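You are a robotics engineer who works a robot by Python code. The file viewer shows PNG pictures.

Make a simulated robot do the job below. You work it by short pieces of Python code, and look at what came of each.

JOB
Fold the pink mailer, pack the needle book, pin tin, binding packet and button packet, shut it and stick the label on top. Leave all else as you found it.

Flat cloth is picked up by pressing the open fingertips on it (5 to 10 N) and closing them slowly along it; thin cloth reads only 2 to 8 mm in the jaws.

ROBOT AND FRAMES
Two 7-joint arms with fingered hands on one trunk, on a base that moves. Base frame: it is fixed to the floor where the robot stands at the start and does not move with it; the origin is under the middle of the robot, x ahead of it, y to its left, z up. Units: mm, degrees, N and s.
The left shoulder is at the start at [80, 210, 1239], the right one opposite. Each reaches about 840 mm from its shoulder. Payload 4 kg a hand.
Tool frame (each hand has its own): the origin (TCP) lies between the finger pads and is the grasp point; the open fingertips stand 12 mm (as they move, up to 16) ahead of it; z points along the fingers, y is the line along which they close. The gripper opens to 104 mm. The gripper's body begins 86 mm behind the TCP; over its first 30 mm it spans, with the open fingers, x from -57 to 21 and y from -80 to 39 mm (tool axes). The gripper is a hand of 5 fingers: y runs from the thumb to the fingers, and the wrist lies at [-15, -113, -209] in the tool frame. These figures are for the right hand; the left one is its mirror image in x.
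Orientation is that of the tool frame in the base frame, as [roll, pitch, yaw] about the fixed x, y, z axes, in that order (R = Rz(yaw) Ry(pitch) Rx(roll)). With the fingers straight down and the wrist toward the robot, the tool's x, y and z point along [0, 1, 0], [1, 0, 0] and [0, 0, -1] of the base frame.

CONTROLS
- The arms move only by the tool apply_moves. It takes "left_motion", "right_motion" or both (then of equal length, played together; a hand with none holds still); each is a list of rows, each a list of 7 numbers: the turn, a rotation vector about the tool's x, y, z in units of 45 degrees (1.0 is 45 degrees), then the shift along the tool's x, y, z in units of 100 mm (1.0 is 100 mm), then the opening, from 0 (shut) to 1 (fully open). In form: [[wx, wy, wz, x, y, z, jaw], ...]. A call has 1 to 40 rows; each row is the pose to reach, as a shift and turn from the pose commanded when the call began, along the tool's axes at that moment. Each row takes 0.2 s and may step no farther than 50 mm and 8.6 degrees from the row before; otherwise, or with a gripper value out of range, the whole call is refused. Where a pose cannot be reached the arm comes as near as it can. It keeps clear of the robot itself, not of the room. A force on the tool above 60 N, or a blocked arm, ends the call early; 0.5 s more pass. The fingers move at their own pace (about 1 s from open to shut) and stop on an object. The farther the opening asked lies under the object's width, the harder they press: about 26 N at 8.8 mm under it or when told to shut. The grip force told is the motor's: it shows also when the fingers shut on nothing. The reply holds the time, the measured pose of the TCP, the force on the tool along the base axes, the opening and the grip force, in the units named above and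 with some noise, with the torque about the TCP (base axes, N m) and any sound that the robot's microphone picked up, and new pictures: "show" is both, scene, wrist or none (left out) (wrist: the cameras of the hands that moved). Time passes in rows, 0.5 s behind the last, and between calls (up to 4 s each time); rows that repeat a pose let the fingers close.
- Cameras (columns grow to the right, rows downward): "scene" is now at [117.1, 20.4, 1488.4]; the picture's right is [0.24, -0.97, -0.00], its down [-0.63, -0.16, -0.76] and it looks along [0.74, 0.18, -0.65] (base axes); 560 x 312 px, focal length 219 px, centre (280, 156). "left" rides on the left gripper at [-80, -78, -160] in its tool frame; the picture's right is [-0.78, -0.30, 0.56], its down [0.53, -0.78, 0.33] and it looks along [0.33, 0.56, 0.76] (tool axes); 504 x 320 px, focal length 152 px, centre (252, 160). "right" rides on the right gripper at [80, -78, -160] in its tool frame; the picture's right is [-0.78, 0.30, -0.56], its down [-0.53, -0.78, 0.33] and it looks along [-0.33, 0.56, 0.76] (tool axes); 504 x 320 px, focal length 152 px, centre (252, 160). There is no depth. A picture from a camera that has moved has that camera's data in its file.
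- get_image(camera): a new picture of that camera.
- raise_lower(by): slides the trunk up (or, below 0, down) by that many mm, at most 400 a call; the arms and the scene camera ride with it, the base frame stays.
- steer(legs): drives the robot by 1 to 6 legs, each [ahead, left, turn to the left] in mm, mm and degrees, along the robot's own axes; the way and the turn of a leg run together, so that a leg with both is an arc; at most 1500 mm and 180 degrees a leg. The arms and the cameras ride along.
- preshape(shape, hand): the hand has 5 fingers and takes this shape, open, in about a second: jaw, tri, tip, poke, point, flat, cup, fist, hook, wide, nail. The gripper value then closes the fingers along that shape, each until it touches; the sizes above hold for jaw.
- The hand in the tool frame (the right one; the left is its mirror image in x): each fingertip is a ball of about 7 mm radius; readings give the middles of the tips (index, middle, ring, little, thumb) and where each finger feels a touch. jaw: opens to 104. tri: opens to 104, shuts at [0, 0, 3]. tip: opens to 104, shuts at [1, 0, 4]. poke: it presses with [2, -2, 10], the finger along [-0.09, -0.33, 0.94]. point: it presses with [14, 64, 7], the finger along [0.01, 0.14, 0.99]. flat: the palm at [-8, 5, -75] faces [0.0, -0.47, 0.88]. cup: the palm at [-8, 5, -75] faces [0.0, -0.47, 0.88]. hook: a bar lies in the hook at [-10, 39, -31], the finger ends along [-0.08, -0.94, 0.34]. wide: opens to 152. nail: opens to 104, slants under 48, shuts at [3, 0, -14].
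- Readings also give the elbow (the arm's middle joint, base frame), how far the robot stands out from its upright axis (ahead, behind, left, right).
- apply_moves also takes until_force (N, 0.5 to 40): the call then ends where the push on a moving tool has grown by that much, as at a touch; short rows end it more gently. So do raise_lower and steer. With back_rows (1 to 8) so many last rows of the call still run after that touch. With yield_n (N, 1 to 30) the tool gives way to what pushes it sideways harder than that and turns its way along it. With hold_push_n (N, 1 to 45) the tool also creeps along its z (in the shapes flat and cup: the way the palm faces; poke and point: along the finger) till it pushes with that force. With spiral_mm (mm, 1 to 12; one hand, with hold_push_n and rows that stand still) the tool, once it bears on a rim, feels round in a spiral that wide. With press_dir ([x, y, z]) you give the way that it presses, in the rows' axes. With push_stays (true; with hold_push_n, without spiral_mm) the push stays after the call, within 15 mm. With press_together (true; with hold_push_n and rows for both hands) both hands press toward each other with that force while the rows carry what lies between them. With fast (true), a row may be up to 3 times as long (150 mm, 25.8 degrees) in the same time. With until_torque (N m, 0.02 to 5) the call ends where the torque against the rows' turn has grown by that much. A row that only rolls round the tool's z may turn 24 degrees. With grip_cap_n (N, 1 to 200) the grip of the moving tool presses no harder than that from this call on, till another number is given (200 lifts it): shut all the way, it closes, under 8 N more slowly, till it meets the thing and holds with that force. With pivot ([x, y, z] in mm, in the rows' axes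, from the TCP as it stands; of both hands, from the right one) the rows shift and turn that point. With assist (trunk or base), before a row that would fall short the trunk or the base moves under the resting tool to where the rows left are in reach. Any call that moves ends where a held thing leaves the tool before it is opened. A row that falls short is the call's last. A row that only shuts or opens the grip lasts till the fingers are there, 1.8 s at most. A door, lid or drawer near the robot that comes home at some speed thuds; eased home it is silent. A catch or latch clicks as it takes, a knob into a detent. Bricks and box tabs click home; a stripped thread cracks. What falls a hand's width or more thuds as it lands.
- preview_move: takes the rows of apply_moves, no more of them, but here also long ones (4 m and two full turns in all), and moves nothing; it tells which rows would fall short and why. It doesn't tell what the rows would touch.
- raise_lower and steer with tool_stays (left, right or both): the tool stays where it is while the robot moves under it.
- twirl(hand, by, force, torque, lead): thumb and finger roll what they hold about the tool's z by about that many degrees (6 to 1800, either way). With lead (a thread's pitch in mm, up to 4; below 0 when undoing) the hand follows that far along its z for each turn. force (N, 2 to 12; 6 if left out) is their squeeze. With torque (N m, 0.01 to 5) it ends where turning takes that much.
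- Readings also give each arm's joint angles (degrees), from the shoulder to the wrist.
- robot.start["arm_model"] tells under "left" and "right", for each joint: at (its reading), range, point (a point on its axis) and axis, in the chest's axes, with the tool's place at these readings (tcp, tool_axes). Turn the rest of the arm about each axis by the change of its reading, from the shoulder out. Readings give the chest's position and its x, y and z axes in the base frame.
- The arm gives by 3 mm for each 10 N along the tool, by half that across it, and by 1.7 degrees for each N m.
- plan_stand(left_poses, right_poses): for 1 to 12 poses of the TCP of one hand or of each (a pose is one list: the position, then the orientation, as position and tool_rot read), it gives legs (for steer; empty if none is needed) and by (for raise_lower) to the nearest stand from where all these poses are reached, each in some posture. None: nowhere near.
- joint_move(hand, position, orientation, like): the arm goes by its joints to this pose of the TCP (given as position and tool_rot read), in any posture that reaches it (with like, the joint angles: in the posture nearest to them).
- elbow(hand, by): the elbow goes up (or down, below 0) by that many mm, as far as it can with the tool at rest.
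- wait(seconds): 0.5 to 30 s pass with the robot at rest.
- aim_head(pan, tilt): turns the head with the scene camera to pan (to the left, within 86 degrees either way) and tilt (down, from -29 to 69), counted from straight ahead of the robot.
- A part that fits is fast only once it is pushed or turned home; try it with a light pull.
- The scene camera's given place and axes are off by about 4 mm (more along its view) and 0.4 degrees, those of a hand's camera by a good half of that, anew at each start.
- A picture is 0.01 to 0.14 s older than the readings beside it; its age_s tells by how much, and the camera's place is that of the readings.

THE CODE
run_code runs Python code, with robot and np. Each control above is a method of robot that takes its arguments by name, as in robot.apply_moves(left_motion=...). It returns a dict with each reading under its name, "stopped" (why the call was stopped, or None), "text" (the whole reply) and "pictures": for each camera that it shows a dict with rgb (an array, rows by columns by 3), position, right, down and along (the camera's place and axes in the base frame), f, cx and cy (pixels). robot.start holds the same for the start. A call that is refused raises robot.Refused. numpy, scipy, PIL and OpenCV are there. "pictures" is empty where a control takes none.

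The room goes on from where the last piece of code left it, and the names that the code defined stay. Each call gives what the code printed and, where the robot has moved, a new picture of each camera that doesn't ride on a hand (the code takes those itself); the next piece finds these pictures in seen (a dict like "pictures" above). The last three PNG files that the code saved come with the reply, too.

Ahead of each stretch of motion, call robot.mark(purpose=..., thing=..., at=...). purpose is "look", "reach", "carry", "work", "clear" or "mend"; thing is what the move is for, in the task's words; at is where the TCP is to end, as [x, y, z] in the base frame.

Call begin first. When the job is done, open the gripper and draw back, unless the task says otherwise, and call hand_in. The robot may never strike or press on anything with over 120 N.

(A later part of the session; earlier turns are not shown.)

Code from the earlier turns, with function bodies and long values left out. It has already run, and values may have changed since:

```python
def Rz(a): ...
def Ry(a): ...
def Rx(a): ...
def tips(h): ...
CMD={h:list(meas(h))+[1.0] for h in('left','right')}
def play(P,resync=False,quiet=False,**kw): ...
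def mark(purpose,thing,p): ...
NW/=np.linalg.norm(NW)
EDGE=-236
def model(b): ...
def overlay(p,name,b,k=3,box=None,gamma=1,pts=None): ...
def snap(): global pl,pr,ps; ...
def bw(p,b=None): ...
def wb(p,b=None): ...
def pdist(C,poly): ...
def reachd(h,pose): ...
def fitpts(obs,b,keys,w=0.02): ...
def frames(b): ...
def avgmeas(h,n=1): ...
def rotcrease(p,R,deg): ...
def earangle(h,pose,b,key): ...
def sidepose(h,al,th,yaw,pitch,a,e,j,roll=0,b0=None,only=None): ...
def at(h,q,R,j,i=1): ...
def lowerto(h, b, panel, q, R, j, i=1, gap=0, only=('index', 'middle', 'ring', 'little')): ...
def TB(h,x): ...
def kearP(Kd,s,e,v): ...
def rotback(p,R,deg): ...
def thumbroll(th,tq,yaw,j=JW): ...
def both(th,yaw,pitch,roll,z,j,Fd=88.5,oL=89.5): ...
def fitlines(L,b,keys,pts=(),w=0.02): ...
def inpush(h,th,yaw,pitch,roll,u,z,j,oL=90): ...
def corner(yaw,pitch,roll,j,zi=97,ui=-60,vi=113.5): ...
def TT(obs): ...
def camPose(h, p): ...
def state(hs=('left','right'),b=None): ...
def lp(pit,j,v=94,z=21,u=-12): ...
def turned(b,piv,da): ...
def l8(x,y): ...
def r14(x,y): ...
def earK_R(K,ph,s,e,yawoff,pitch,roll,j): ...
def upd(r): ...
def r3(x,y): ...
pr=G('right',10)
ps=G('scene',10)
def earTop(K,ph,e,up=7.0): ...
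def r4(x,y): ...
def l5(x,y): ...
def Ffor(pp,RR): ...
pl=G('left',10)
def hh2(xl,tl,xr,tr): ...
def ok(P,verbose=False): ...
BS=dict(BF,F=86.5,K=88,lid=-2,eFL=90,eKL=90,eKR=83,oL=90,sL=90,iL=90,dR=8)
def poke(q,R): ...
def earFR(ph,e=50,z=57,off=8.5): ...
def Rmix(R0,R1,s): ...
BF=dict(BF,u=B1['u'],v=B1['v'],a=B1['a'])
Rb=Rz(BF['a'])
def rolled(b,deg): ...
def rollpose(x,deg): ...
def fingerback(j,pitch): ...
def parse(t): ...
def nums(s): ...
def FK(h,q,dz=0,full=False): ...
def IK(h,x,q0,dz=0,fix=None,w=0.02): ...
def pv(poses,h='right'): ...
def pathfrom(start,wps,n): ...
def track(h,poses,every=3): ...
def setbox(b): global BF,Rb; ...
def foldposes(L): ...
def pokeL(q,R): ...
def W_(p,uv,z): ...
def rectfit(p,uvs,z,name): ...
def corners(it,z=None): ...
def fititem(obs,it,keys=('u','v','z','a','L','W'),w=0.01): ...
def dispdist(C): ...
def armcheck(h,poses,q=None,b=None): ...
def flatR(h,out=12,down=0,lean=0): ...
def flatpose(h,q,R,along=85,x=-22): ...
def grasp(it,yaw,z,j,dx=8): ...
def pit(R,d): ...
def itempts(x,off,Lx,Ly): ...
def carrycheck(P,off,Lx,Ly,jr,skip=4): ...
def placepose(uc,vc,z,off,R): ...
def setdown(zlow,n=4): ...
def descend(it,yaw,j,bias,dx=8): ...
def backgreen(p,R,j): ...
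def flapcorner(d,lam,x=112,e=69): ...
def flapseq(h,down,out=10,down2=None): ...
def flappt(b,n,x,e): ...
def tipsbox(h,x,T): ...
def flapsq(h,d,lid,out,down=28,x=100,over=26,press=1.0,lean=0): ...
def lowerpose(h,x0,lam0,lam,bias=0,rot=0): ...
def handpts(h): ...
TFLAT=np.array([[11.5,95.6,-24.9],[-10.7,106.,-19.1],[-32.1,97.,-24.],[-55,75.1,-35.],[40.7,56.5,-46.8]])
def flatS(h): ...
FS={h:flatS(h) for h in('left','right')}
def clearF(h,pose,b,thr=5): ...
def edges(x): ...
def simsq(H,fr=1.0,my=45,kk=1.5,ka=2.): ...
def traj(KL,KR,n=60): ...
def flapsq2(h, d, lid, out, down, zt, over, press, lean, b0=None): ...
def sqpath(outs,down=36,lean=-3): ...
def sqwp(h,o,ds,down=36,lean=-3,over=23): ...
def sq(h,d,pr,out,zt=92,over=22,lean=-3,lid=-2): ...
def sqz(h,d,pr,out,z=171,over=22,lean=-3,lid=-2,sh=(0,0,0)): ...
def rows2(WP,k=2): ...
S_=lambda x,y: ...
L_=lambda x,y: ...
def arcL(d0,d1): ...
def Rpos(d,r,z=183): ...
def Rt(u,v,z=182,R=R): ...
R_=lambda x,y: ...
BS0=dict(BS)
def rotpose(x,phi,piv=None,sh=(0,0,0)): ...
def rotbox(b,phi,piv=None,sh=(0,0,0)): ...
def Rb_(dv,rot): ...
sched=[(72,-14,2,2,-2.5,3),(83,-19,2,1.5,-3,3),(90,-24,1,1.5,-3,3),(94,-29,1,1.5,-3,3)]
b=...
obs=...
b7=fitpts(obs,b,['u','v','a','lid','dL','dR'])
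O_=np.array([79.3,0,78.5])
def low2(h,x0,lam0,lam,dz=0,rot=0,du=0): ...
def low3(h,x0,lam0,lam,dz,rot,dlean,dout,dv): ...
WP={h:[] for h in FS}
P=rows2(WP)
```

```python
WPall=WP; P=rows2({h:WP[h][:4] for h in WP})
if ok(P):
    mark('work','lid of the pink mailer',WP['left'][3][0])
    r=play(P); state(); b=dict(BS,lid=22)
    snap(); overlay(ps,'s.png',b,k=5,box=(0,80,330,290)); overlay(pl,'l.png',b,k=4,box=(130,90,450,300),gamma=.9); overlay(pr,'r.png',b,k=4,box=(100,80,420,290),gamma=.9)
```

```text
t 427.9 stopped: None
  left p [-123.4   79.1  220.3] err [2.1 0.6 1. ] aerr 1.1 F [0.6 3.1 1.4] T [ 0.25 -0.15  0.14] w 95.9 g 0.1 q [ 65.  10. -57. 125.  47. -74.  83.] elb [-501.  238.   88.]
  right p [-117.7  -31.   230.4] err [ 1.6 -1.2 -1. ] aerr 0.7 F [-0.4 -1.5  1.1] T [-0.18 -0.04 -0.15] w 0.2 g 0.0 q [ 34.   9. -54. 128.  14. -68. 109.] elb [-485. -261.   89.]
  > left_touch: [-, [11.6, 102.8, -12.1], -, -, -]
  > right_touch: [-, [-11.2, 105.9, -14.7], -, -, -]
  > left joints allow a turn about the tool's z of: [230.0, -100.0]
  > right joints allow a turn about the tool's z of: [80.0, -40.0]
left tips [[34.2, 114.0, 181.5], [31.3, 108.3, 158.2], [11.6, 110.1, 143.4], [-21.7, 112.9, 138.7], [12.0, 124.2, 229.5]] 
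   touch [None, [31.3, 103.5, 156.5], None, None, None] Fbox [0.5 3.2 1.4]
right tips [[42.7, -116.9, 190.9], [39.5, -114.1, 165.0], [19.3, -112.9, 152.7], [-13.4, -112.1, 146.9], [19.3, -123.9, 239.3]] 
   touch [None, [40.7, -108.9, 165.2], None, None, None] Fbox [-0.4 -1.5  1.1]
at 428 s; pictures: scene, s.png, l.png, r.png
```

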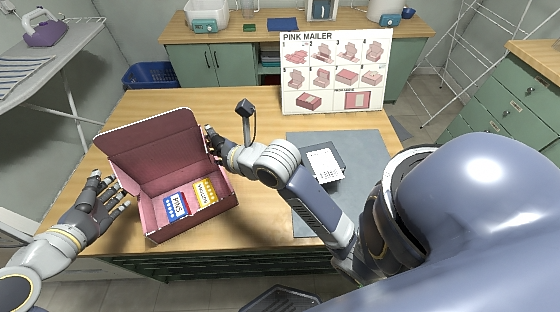

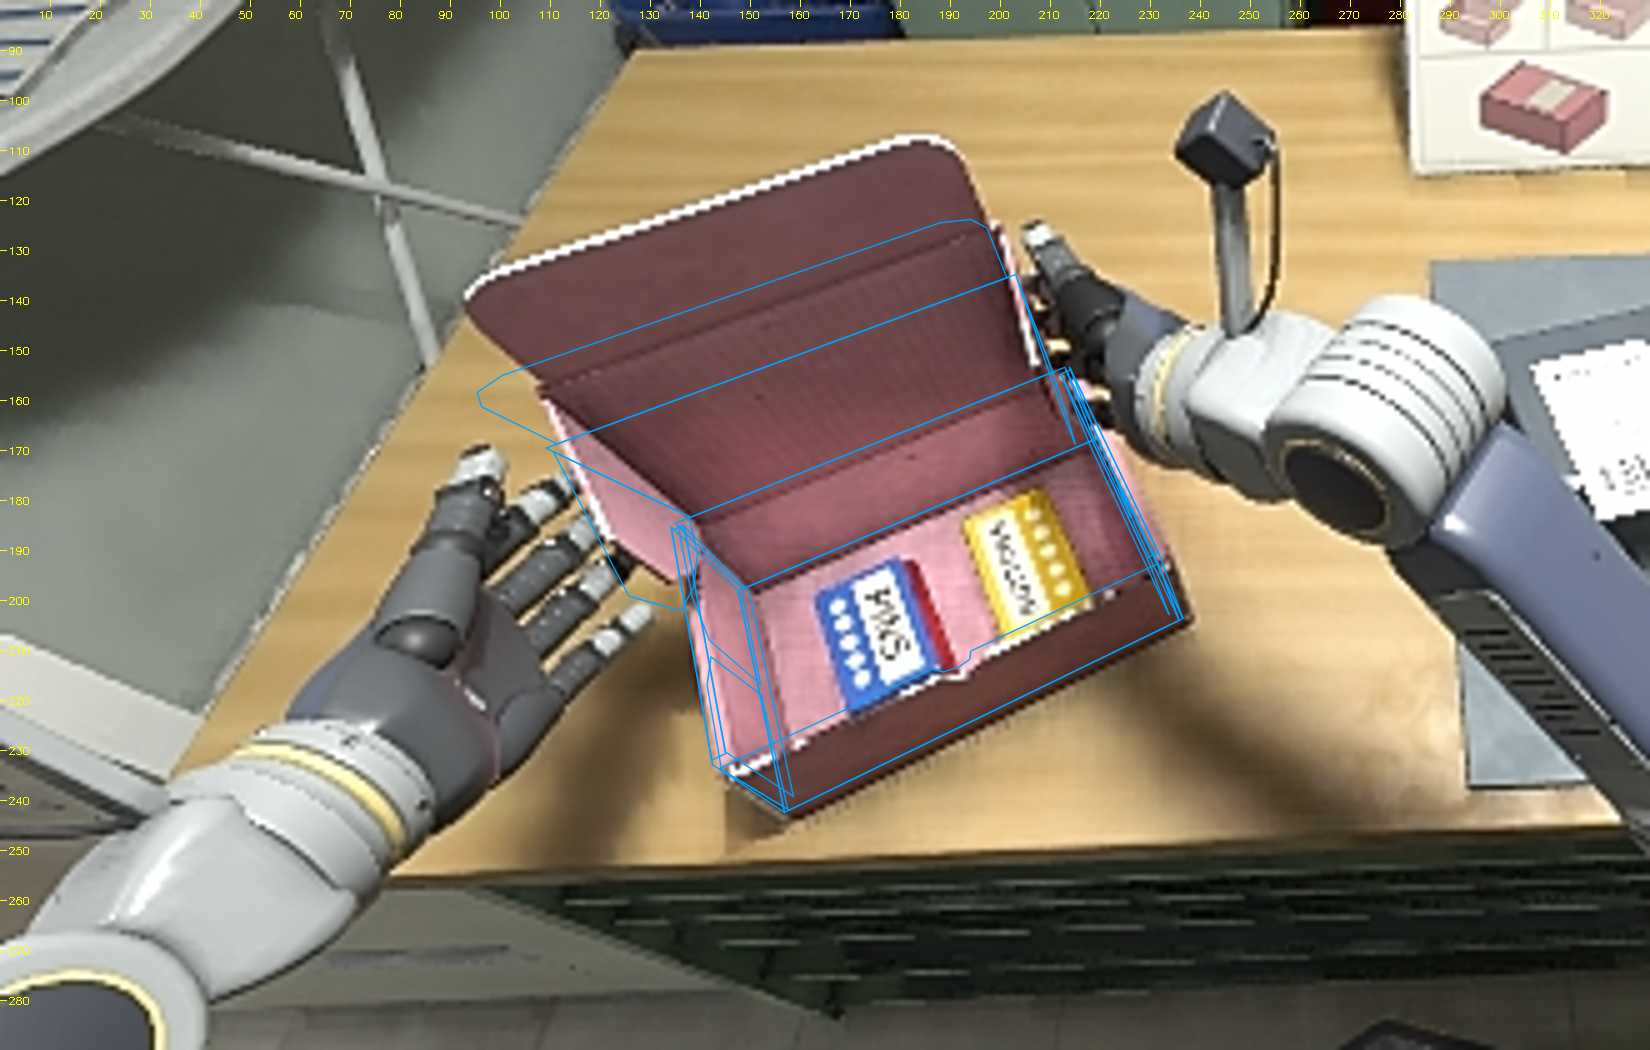

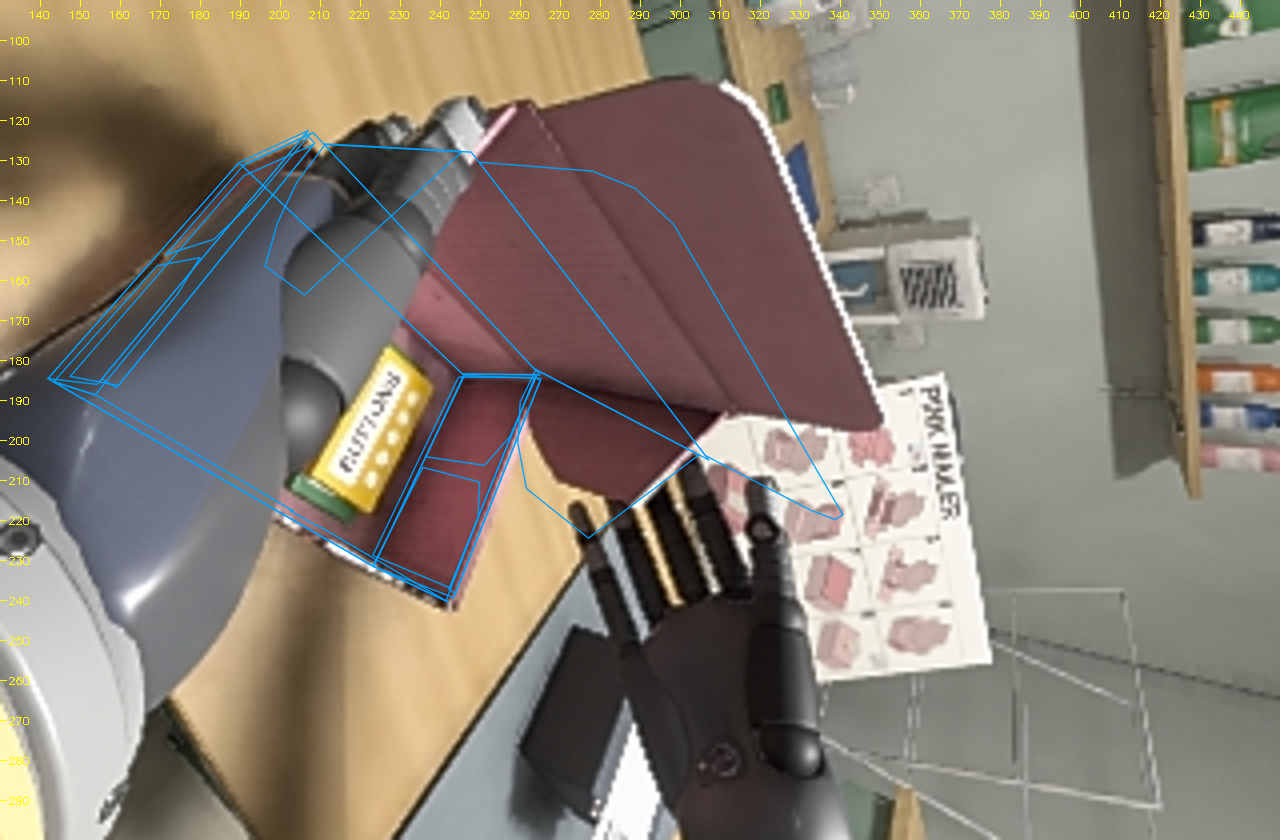

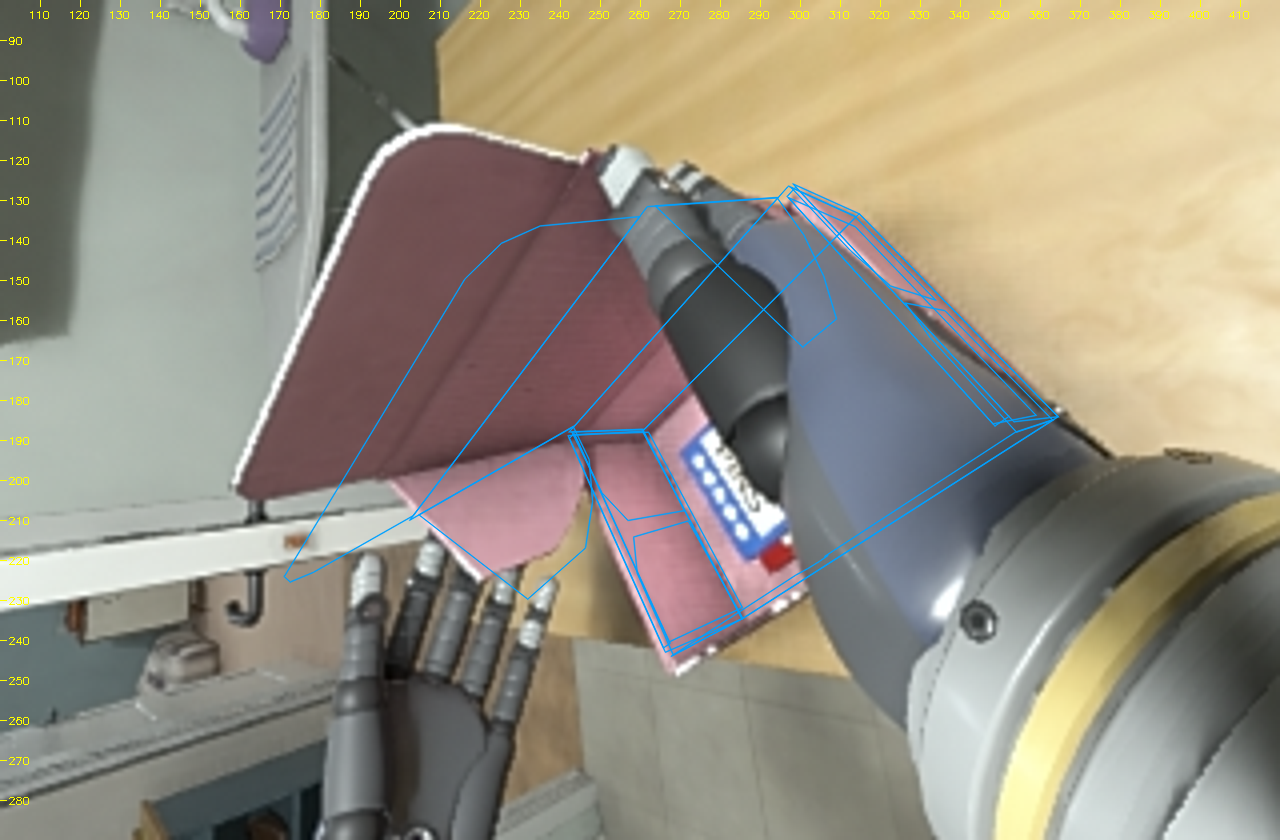

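```python
obs=[(ps,'lid',2,S_(538,388)),(ps,'lid',1,S_(998,226)),(ps,'lid',3,S_(696,524)),(ps,'dL',2,S_(606,534)),(ps,'dL',3,S_(668,580)),(ps,'front',2,S_(724,777)),(ps,'bottom',3,S_(792,820)),(ps,'front',8,S_(1173,563)),(ps,'bottom',0,S_(1194,620)),(ps,'dR',2,S_(1036,366)),
(pl,'lid',2,L_(524,100)),(pl,'lid',1,L_(728,412)),(pl,'lid',0,L_(530,374)),(pl,'front',8,L_(453,609)),(pl,'dR',2,L_(634,505)),(pl,'dR',3,L_(558,479)),
(pr,'lid',2,R_(384,478)),(pr,'dL',2,R_(482,581)),(pr,'dL',3,R_(560,548)),(pr,'front',2,R_(676,675)),(pr,'lid',3,R_(578,438)),(pr,'lid',1,R_(592,150))]
b8=fitpts(obs,dict(BS,lid=9),['u','v','a','lid','dL','dR'])
BS.update(lid=b8['lid'],dL=b8['dL'],dR=b8['dR']); setbox(b8); state()
def inflap(h,q,b=None):
    o,ea,ee,nn=frames(b or BS)['dL' if h=='left' else 'dR']; d=q-o; return np.array([d@ea,d@ee,-d@nn])
for h in FS: print(h,[inflap(h,t).round(1).tolist() for t in tips(h)])
overlay(ps,'s.png',BS,k=5,box=(0,80,330,290)); overlay(pl,'l.png',BS,k=4,box=(130,90,450,300),gamma=.7); overlay(pr,'r.png',BS,k=4,box=(100,80,420,290),gamma=.7)
r=robot.wait(seconds=1.0) if 0 else None
```

```text
{'u': -95.0, 'v': 20.1, 'a': -1.5, 'lid': 8.5, 'dL': 92.7, 'dR': 99.3} res [-1.   1.2 -0.5 -0.3 -0.4  0.5 -0.2  1.4 -0.2  0.8  1.1  0.3  0.4  0.4 -1.3  0.5 -0.7  0.1 -0.3 -0.6 -0.7 -0.2  1.9 -0.1  0.6 -0.  -1.1  0.5  0.2  0.5 -0.9
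  0.1 -0.2 -0.5  0.5 -1.4  0.2 -0.8  1.3 -1.9  0.3 -1.1  0.9 -1.2]
left tips [[42.2, 115.7, 181.5], [39.3, 110.0, 158.2], [19.5, 112.1, 143.4], [-13.7, 115.6, 138.7], [20.2, 126.3, 229.5]] 
   touch [None, [39.1, 105.2, 156.5], None, None, None] Fbox [0.5 3.2 1.4]
right tips [[46.7, -115.4, 190.9], [43.7, -112.5, 165.0], [23.5, -111.0, 152.7], [-9.2, -109.6, 146.9], [23.2, -121.9, 239.3]] 
   touch [None, [44.9, -107.4, 165.2], None, None, None] Fbox [-0.4 -1.5  1.1]
left [[106.8, 21.4, 10.2], [84.1, 27.7, 4.8], [72.0, 49.1, 7.9], [71.7, 82.4, 12.9], [157.2, 36.5, 21.5]]
right [[115.5, 14.6, 11.4], [90.2, 21.4, 9.6], [80.7, 42.9, 11.6], [79.2, 75.9, 15.5], [166.5, 30.2, 20.6]]
at 428 s; pictures: s.png, l.png, r.png
```

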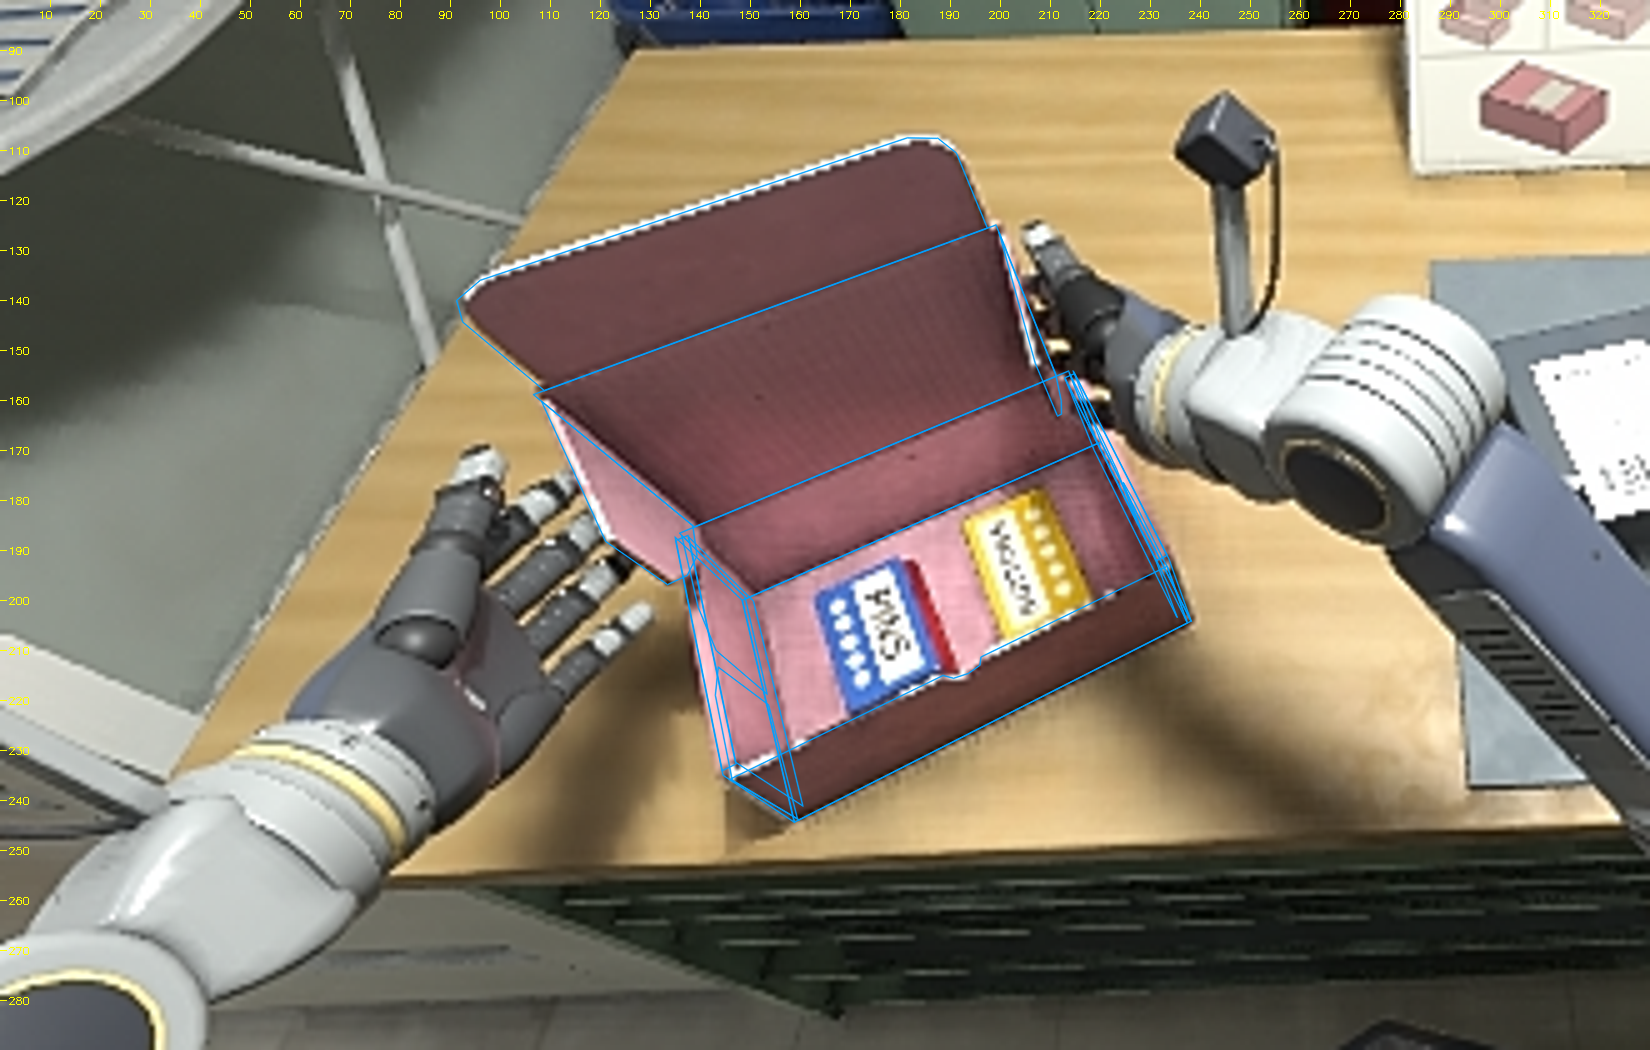

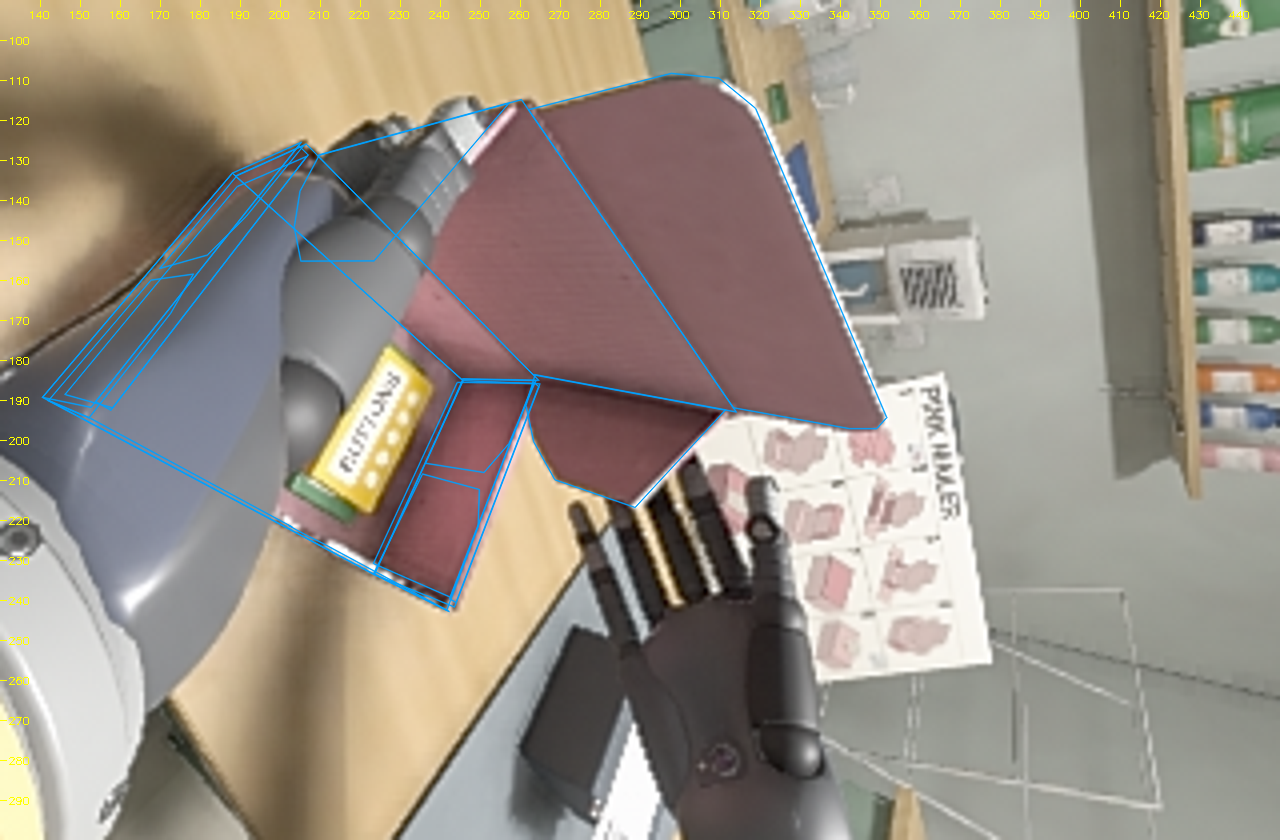

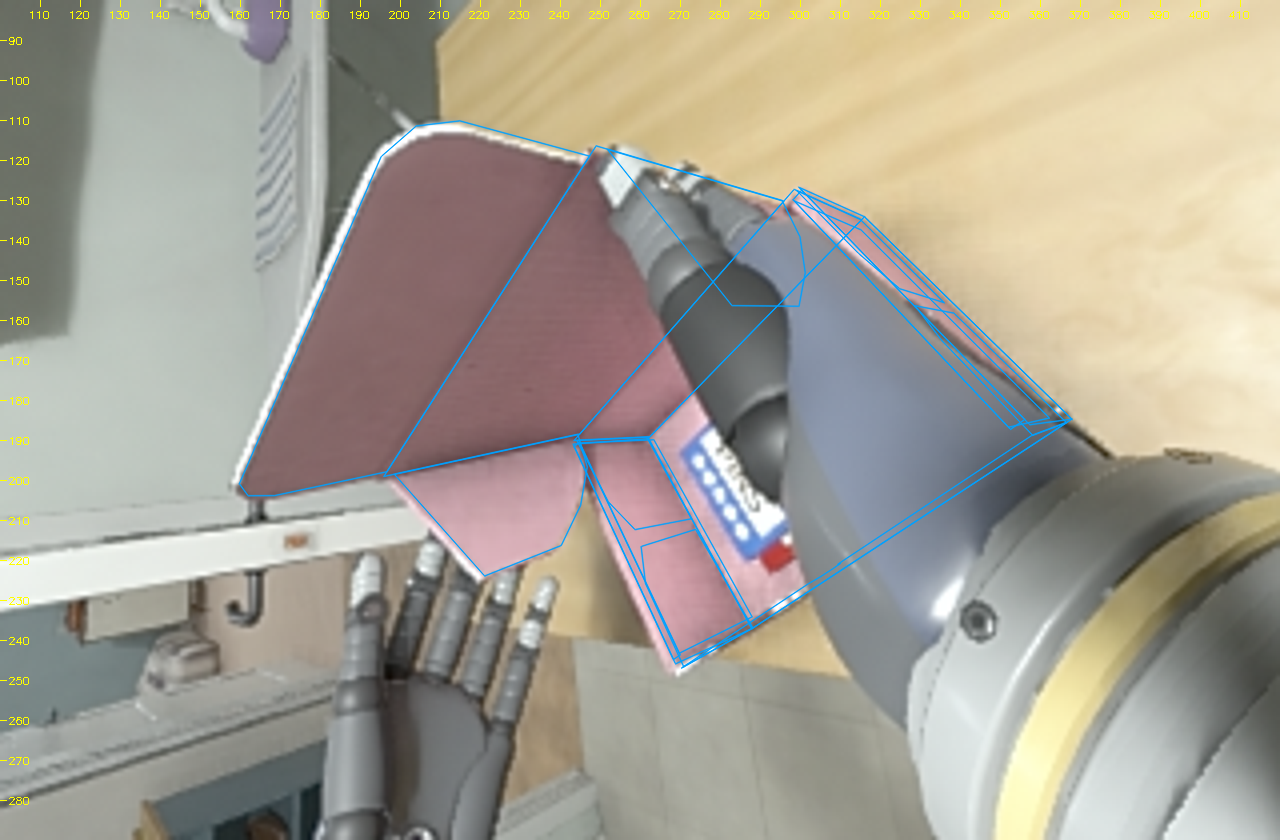

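```python
RF={h:flatR(h,-3,33,-6) for h in FS}
def MT(h,q,R=None):
    R=RF[h] if R is None else R; return [bw(q,BF)-R@(TFLAT[1]*[-1 if h=='left' else 1,1,1]),R,1.0]
WP={'left':[MT('left',q) for q in((46,122,160),(55,150,167),(64,167,180),(92,164,191))],
    'right':[MT('right',q) for q in((50,-121,167),(56,-135,173),(64,-143,182),(81,-141,191))]}
P={h:pathfrom(CMD[h],WP[h],8) for h in FS}
b=dict(BS,lid=-1,dL=52,dR=72)
for h in FS: print([min(list(clearF(h,x,b,30).values())+[30]) for x in P[h]])
if ok(P):
    mark('mend','dust flaps of the pink mailer',WP['left'][-1][0])
    r=play(P); state()
    snap(); overlay(ps,'s.png',b,k=5,box=(0,80,330,290)); overlay(pl,'l.png',b,k=4,box=(130,90,450,300),gamma=.8); overlay(pr,'r.png',b,k=4,box=(100,80,420,290),gamma=.8)
```

```text
[4.8, -2.9, -8.0, -7.3, 4.6, 9.6, 6.0, 8.9]
[-8.1, -8.1, -2.7, 3.8, 2.9, 3.0, 4.5, 6.1]
t 430.1 stopped: None
  left p [-65.2 120.5 253.6] err [-0.1 -1.   0.2] aerr 0.4 F [ 0.1 -0.5  0.1] T [ 0.02 -0.01  0.01] w 95.9 g 0.0 q [ 57.  31. -52. 116.  52. -71.  95.] elb [-443.  323.  126.]
  right p [-79.6 -58.9 252.6] err [ 1.1  0.5 -0.8] aerr 0.5 F [ 0.6 -0.1  0.4] T [-0.01 -0.03 -0.02] w 0.2 g 0.0 q [ 35.  25. -50. 123.  25. -74. 113.] elb [-421. -306.  110.]
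  > left joints allow a turn about the tool's z of: [230.0, -100.0]
  > right joints allow a turn about the tool's z of: [80.0, -40.0]
left tips [[94.9, 164.6, 216.3], [91.6, 163.9, 191.1], [71.4, 161.2, 178.8], [38.7, 162.1, 173.9], [72.8, 172.0, 264.7]] 
   touch [None, None, None, None, None] Fbox [ 0.1 -0.5  0.1]
right tips [[85.1, -144.8, 214.0], [82.2, -140.6, 189.7], [61.4, -140.9, 176.8], [27.9, -141.3, 172.3], [62.8, -147.9, 263.8]] 
   touch [None, None, None, None, None] Fbox [ 0.6 -0.1  0.4]
at 430 s; pictures: scene, s.png, l.png, r.png
```

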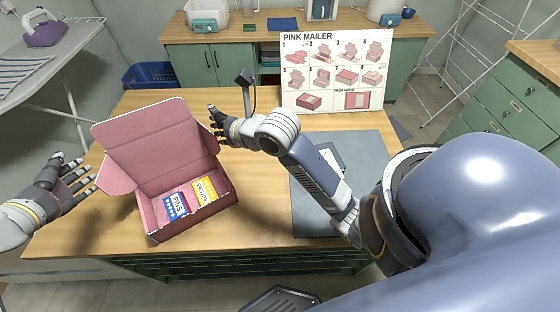

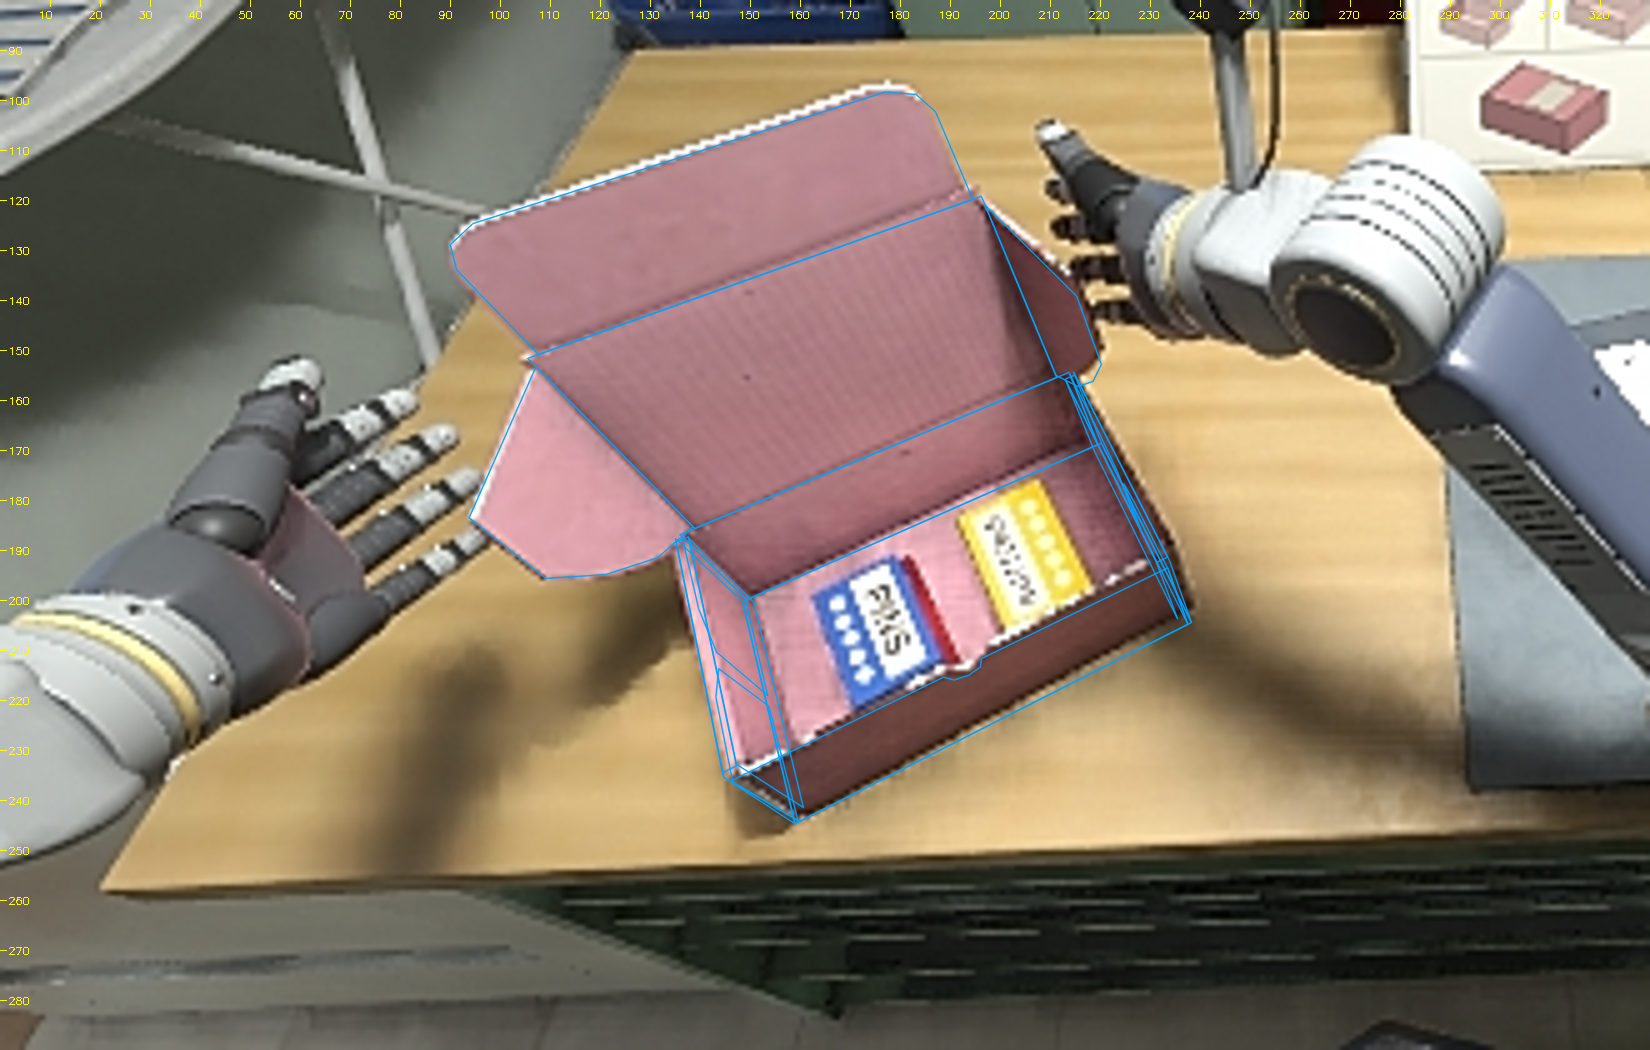

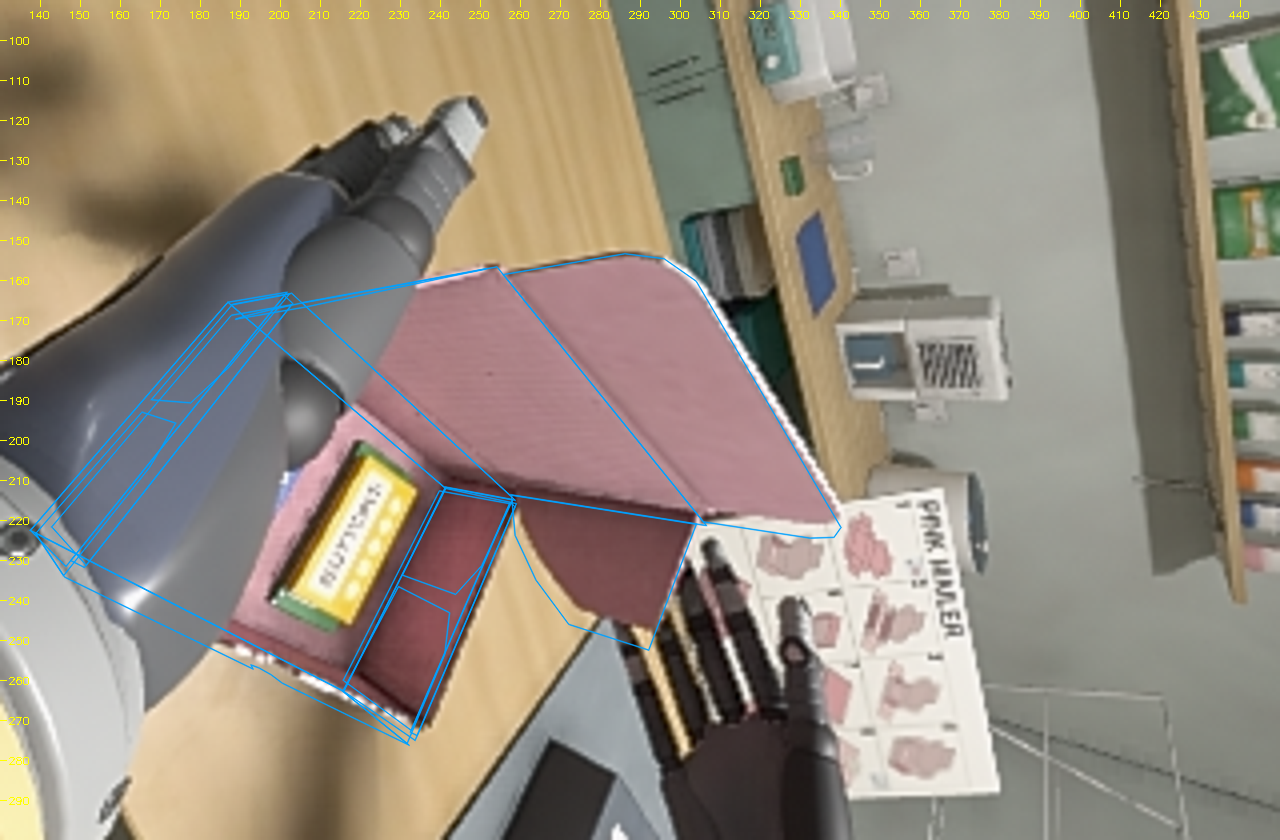

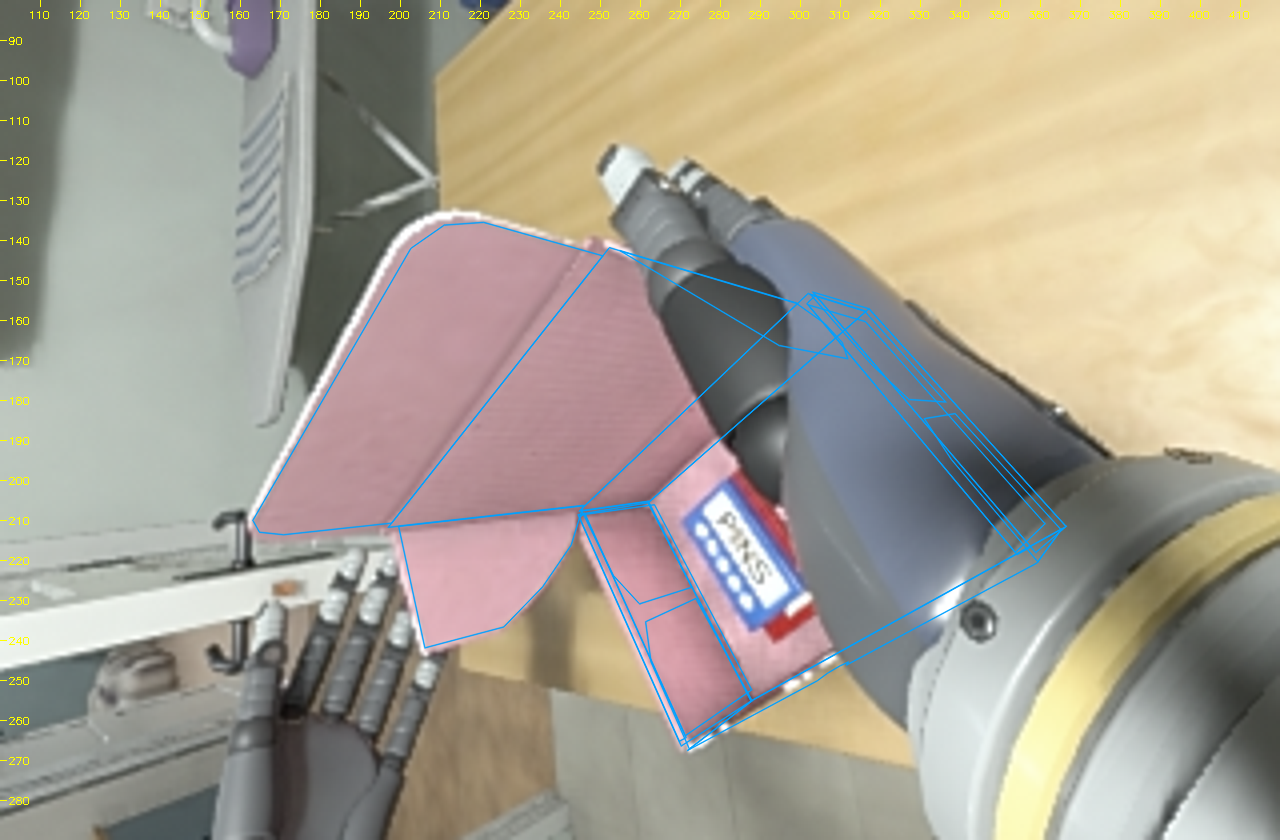

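```python
obs=[(ps,'lid',2,S_(523,359)),(ps,'lid',1,S_(976,188)),(ps,'lid',3,S_(697,526)),(ps,'dL',2,S_(471,519)),(ps,'dL',3,S_(543,579)),(ps,'front',2,S_(731,776)),(ps,'bottom',3,S_(800,818)),(ps,'front',8,S_(1178,547)),(ps,'bottom',0,S_(1196,606)),(ps,'dR',2,S_(1072,277)),
(pl,'lid',2,L_(496,266)),(pl,'lid',1,L_(703,514)),(pl,'lid',0,L_(516,488)),(pl,'front',8,L_(425,733)),(pl,'dR',2,L_(654,630)),(pl,'dR',3,L_(580,611)),
(pr,'lid',2,R_(386,526)),(pr,'dL',2,R_(424,652)),(pr,'dL',3,R_(502,630)),(pr,'front',2,R_(688,750)),(pr,'lid',3,R_(582,506)),(pr,'lid',1,R_(595,238))]
b9=fitpts(obs,b,['u','v','a','lid','dL','dR'])
BS.update(lid=b9['lid'],dL=b9['dL'],dR=b9['dR']); setbox(b9); state()
RF={h:flatR(h,-3,33,-6) for h in FS}
UH=wb(flappt(BS,'L',112,0)[0],BF)[0]; print('hinge u',UH)
def pressp(h,d,um,pr):
    s=1 if h=='left' else -1; n='dL' if h=='left' else 'dR'; poly=model(dict(BS,**{n:d}))[n]; N,C,r=FS[h]
    for v in np.arange(175,100,-.1):
        x=MT(h,(um,s*v,191)); D=pdist(x[0]+C@x[1].T,poly)-1-r
        if D.min()<0: break
    print(h,d,N[D.argmin()],round(v,1),[inflap(h,bw(t,BF),dict(BS,**{n:d})).round().tolist() for t in tipsbox(h,x,TFLAT)[:4]])
    return MT(h,(um,s*(v-pr),191))
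WP={'left':[pressp('left',d,UH+du,pr) for d,du,pr in((52,9,0),(64,2,1),(78,-3,2),(91,-5,4),(91,-5,6))],
    'right':[pressp('right',d,UH+du,pr) for d,du,pr in((BS['dR'],-2,-3),(74,-3,0),(83,-4.5,1),(91,-5,3),(91,-5,5))]}
```

```text
{'u': -91.2, 'v': 18.2, 'a': 0.7, 'lid': -1.1, 'dL': 51.1, 'dR': 69.7} res [ 0.3 -0.  -0.5 -0.1 -0.9  0.6 -0.5 -0.   0.5  0.1  2.  -0.   0.7  0.3 -1.7  1.  -0.7  0.3  0.9  0.8 -0.3 -0.5  1.3 -0.8 -0.9 -1.1 -1.2 -0.4  0.5  0.9 -0.8
 -0.2  0.2  0.5  0.2 -0.7  0.4 -0.5  1.1 -0.6  0.5 -0.1  0.8 -0.5]
left tips [[97.2, 162.8, 216.3], [93.8, 162.3, 191.1], [73.6, 160.3, 178.8], [40.9, 162.5, 173.9], [75.3, 171.1, 264.7]] 
   touch [None, None, None, None, None] Fbox [ 0.1 -0.5  0.1]
right tips [[75.8, -146.0, 214.0], [73.0, -141.6, 189.7], [52.2, -141.1, 176.8], [18.8, -140.3, 172.3], [53.4, -148.2, 263.8]] 
   touch [None, None, None, None, None] Fbox [ 0.6 -0.1  0.4]
hinge u 81.92721831683967
left 52 little 154.4 [[138.0, 23.0, 46.0], [113.0, 22.0, 43.0], [100.0, 37.0, 30.0], [93.0, 62.0, 9.0]]
left 64 littletip 142.4 [[138.0, 14.0, 36.0], [113.0, 14.0, 33.0], [100.0, 31.0, 23.0], [93.0, 60.0, 8.0]]
left 78 littletip 128.8 [[138.0, 7.0, 24.0], [112.0, 8.0, 21.0], [99.0, 27.0, 16.0], [93.0, 59.0, 8.0]]
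left 91 littletip 115.8 [[137.0, 4.0, 12.0], [112.0, 5.0, 9.0], [99.0, 25.0, 9.0], [93.0, 58.0, 8.0]]
left 91 littletip 115.8 [[137.0, 4.0, 12.0], [112.0, 5.0, 9.0], [99.0, 25.0, 9.0], [93.0, 58.0, 8.0]]
right 69.7457567988074 littletip 137.5 [[138.0, 12.0, 31.0], [113.0, 13.0, 28.0], [100.0, 31.0, 21.0], [93.0, 61.0, 8.0]]
right 74 littletip 133.0 [[138.0, 10.0, 27.0], [112.0, 10.0, 25.0], [99.0, 29.0, 18.0], [93.0, 60.0, 8.0]]
right 83 littletip 123.8 [[137.0, 6.0, 19.0], [112.0, 7.0, 17.0], [99.0, 26.0, 13.0], [93.0, 59.0, 8.0]]
right 91 littletip 115.8 [[137.0, 4.0, 12.0], [112.0, 5.0, 9.0], [99.0, 25.0, 9.0], [93.0, 58.0, 8.0]]
right 91 littletip 115.8 [[137.0, 4.0, 12.0], [112.0, 5.0, 9.0], [99.0, 25.0, 9.0], [93.0, 58.0, 8.0]]
at 430 s; pictures: none, as the robot has not moved
```

```python
WP['left'][3]=MT('left',(UH-5,112.5,191)); WP['right'][3]=MT('right',(UH-5,-112.5,191))
WP['left'][4]=MT('left',(UH-5,108.2,191)); WP['right'][4]=MT('right',(UH-5,-108.2,191))
P=rows2({h:WP[h][:4] for h in WP},2)
for h in P: P[h]=P[h][1:]+[WP[h][4]]
if ok(P):
    mark('work','dust flaps of the pink mailer',WP['left'][-1][0])
    r=play(P); state(); b=dict(BS,dL=92,dR=92)
    for h in FS: print(h,[inflap(h,t,b).round(1).tolist() for t in tips(h)])
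    snap(); overlay(ps,'s.png',b,k=5,box=(0,80,330,290)); overlay(pl,'l.png',b,k=4,box=(130,90,450,300),gamma=.8); overlay(pr,'r.png',b,k=4,box=(100,80,420,290),gamma=.8)
```

```text
t 432.2 stopped: None
  left p [-79.7  67.6 254.3] err [-0.2  3.   0.9] aerr 0.7 F [0.6 3.4 0.8] T [ 0.3  -0.06  0.19] w 0.2 g 0.0 q [ 50.  28. -56. 123.  35. -71. 108.] elb [-434.  304.  115.]
  right p [-78.2 -31.  251. ] err [ 0.2 -3.  -2.4] aerr 0.8 F [-0.6 -4.2 -0.3] T [-0.21 -0.04 -0.24] w 0.2 g 0.1 q [ 30.  27. -50. 120.  22. -73. 116.] elb [-403. -307.  116.]
  > left_touch: [[-9.5, 93.1, -19.2], [11.3, 105.7, -15.4], [32.1, 95.7, -20.2], [55.1, 74.1, -31.5], -]
  > right_touch: [-, [-11.1, 104.8, -16.6], [-32.9, 97.0, -21.5], -, -]
  > left joints allow a turn about the tool's z of: [240.0, -90.0]
  > right joints allow a turn about the tool's z of: [90.0, -50.0]
left tips [[78.7, 114.9, 218.2], [76.3, 114.0, 191.7], [57.5, 112.9, 179.5], [23.0, 111.0, 175.4], [56.6, 120.6, 266.2]] 
   touch [[77.7, 108.1, 216.1], [77.2, 108.7, 191.5], [56.7, 106.9, 180.1], [23.7, 105.7, 174.1], None] Fbox [0.7 3.3 0.8]
right tips [[79.7, -116.5, 213.4], [77.4, -115.8, 189.1], [56.3, -113.5, 175.6], [23.3, -110.7, 171.2], [57.1, -119.0, 263.0]] 
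   touch [None, [76.3, -109.7, 189.1], [56.7, -109.1, 175.9], None, None] Fbox [-0.7 -4.2 -0.3]
left [[139.6, 4.0, 8.5], [113.1, 5.4, 7.7], [100.2, 23.8, 7.3], [94.9, 58.2, 6.5], [186.8, 27.6, 15.0]]
right [[134.9, 2.7, 10.1], [110.6, 4.1, 9.5], [96.3, 24.8, 7.9], [90.6, 57.7, 6.2], [183.7, 27.0, 13.5]]
at 432 s; pictures: scene, s.png, l.png, r.png
```

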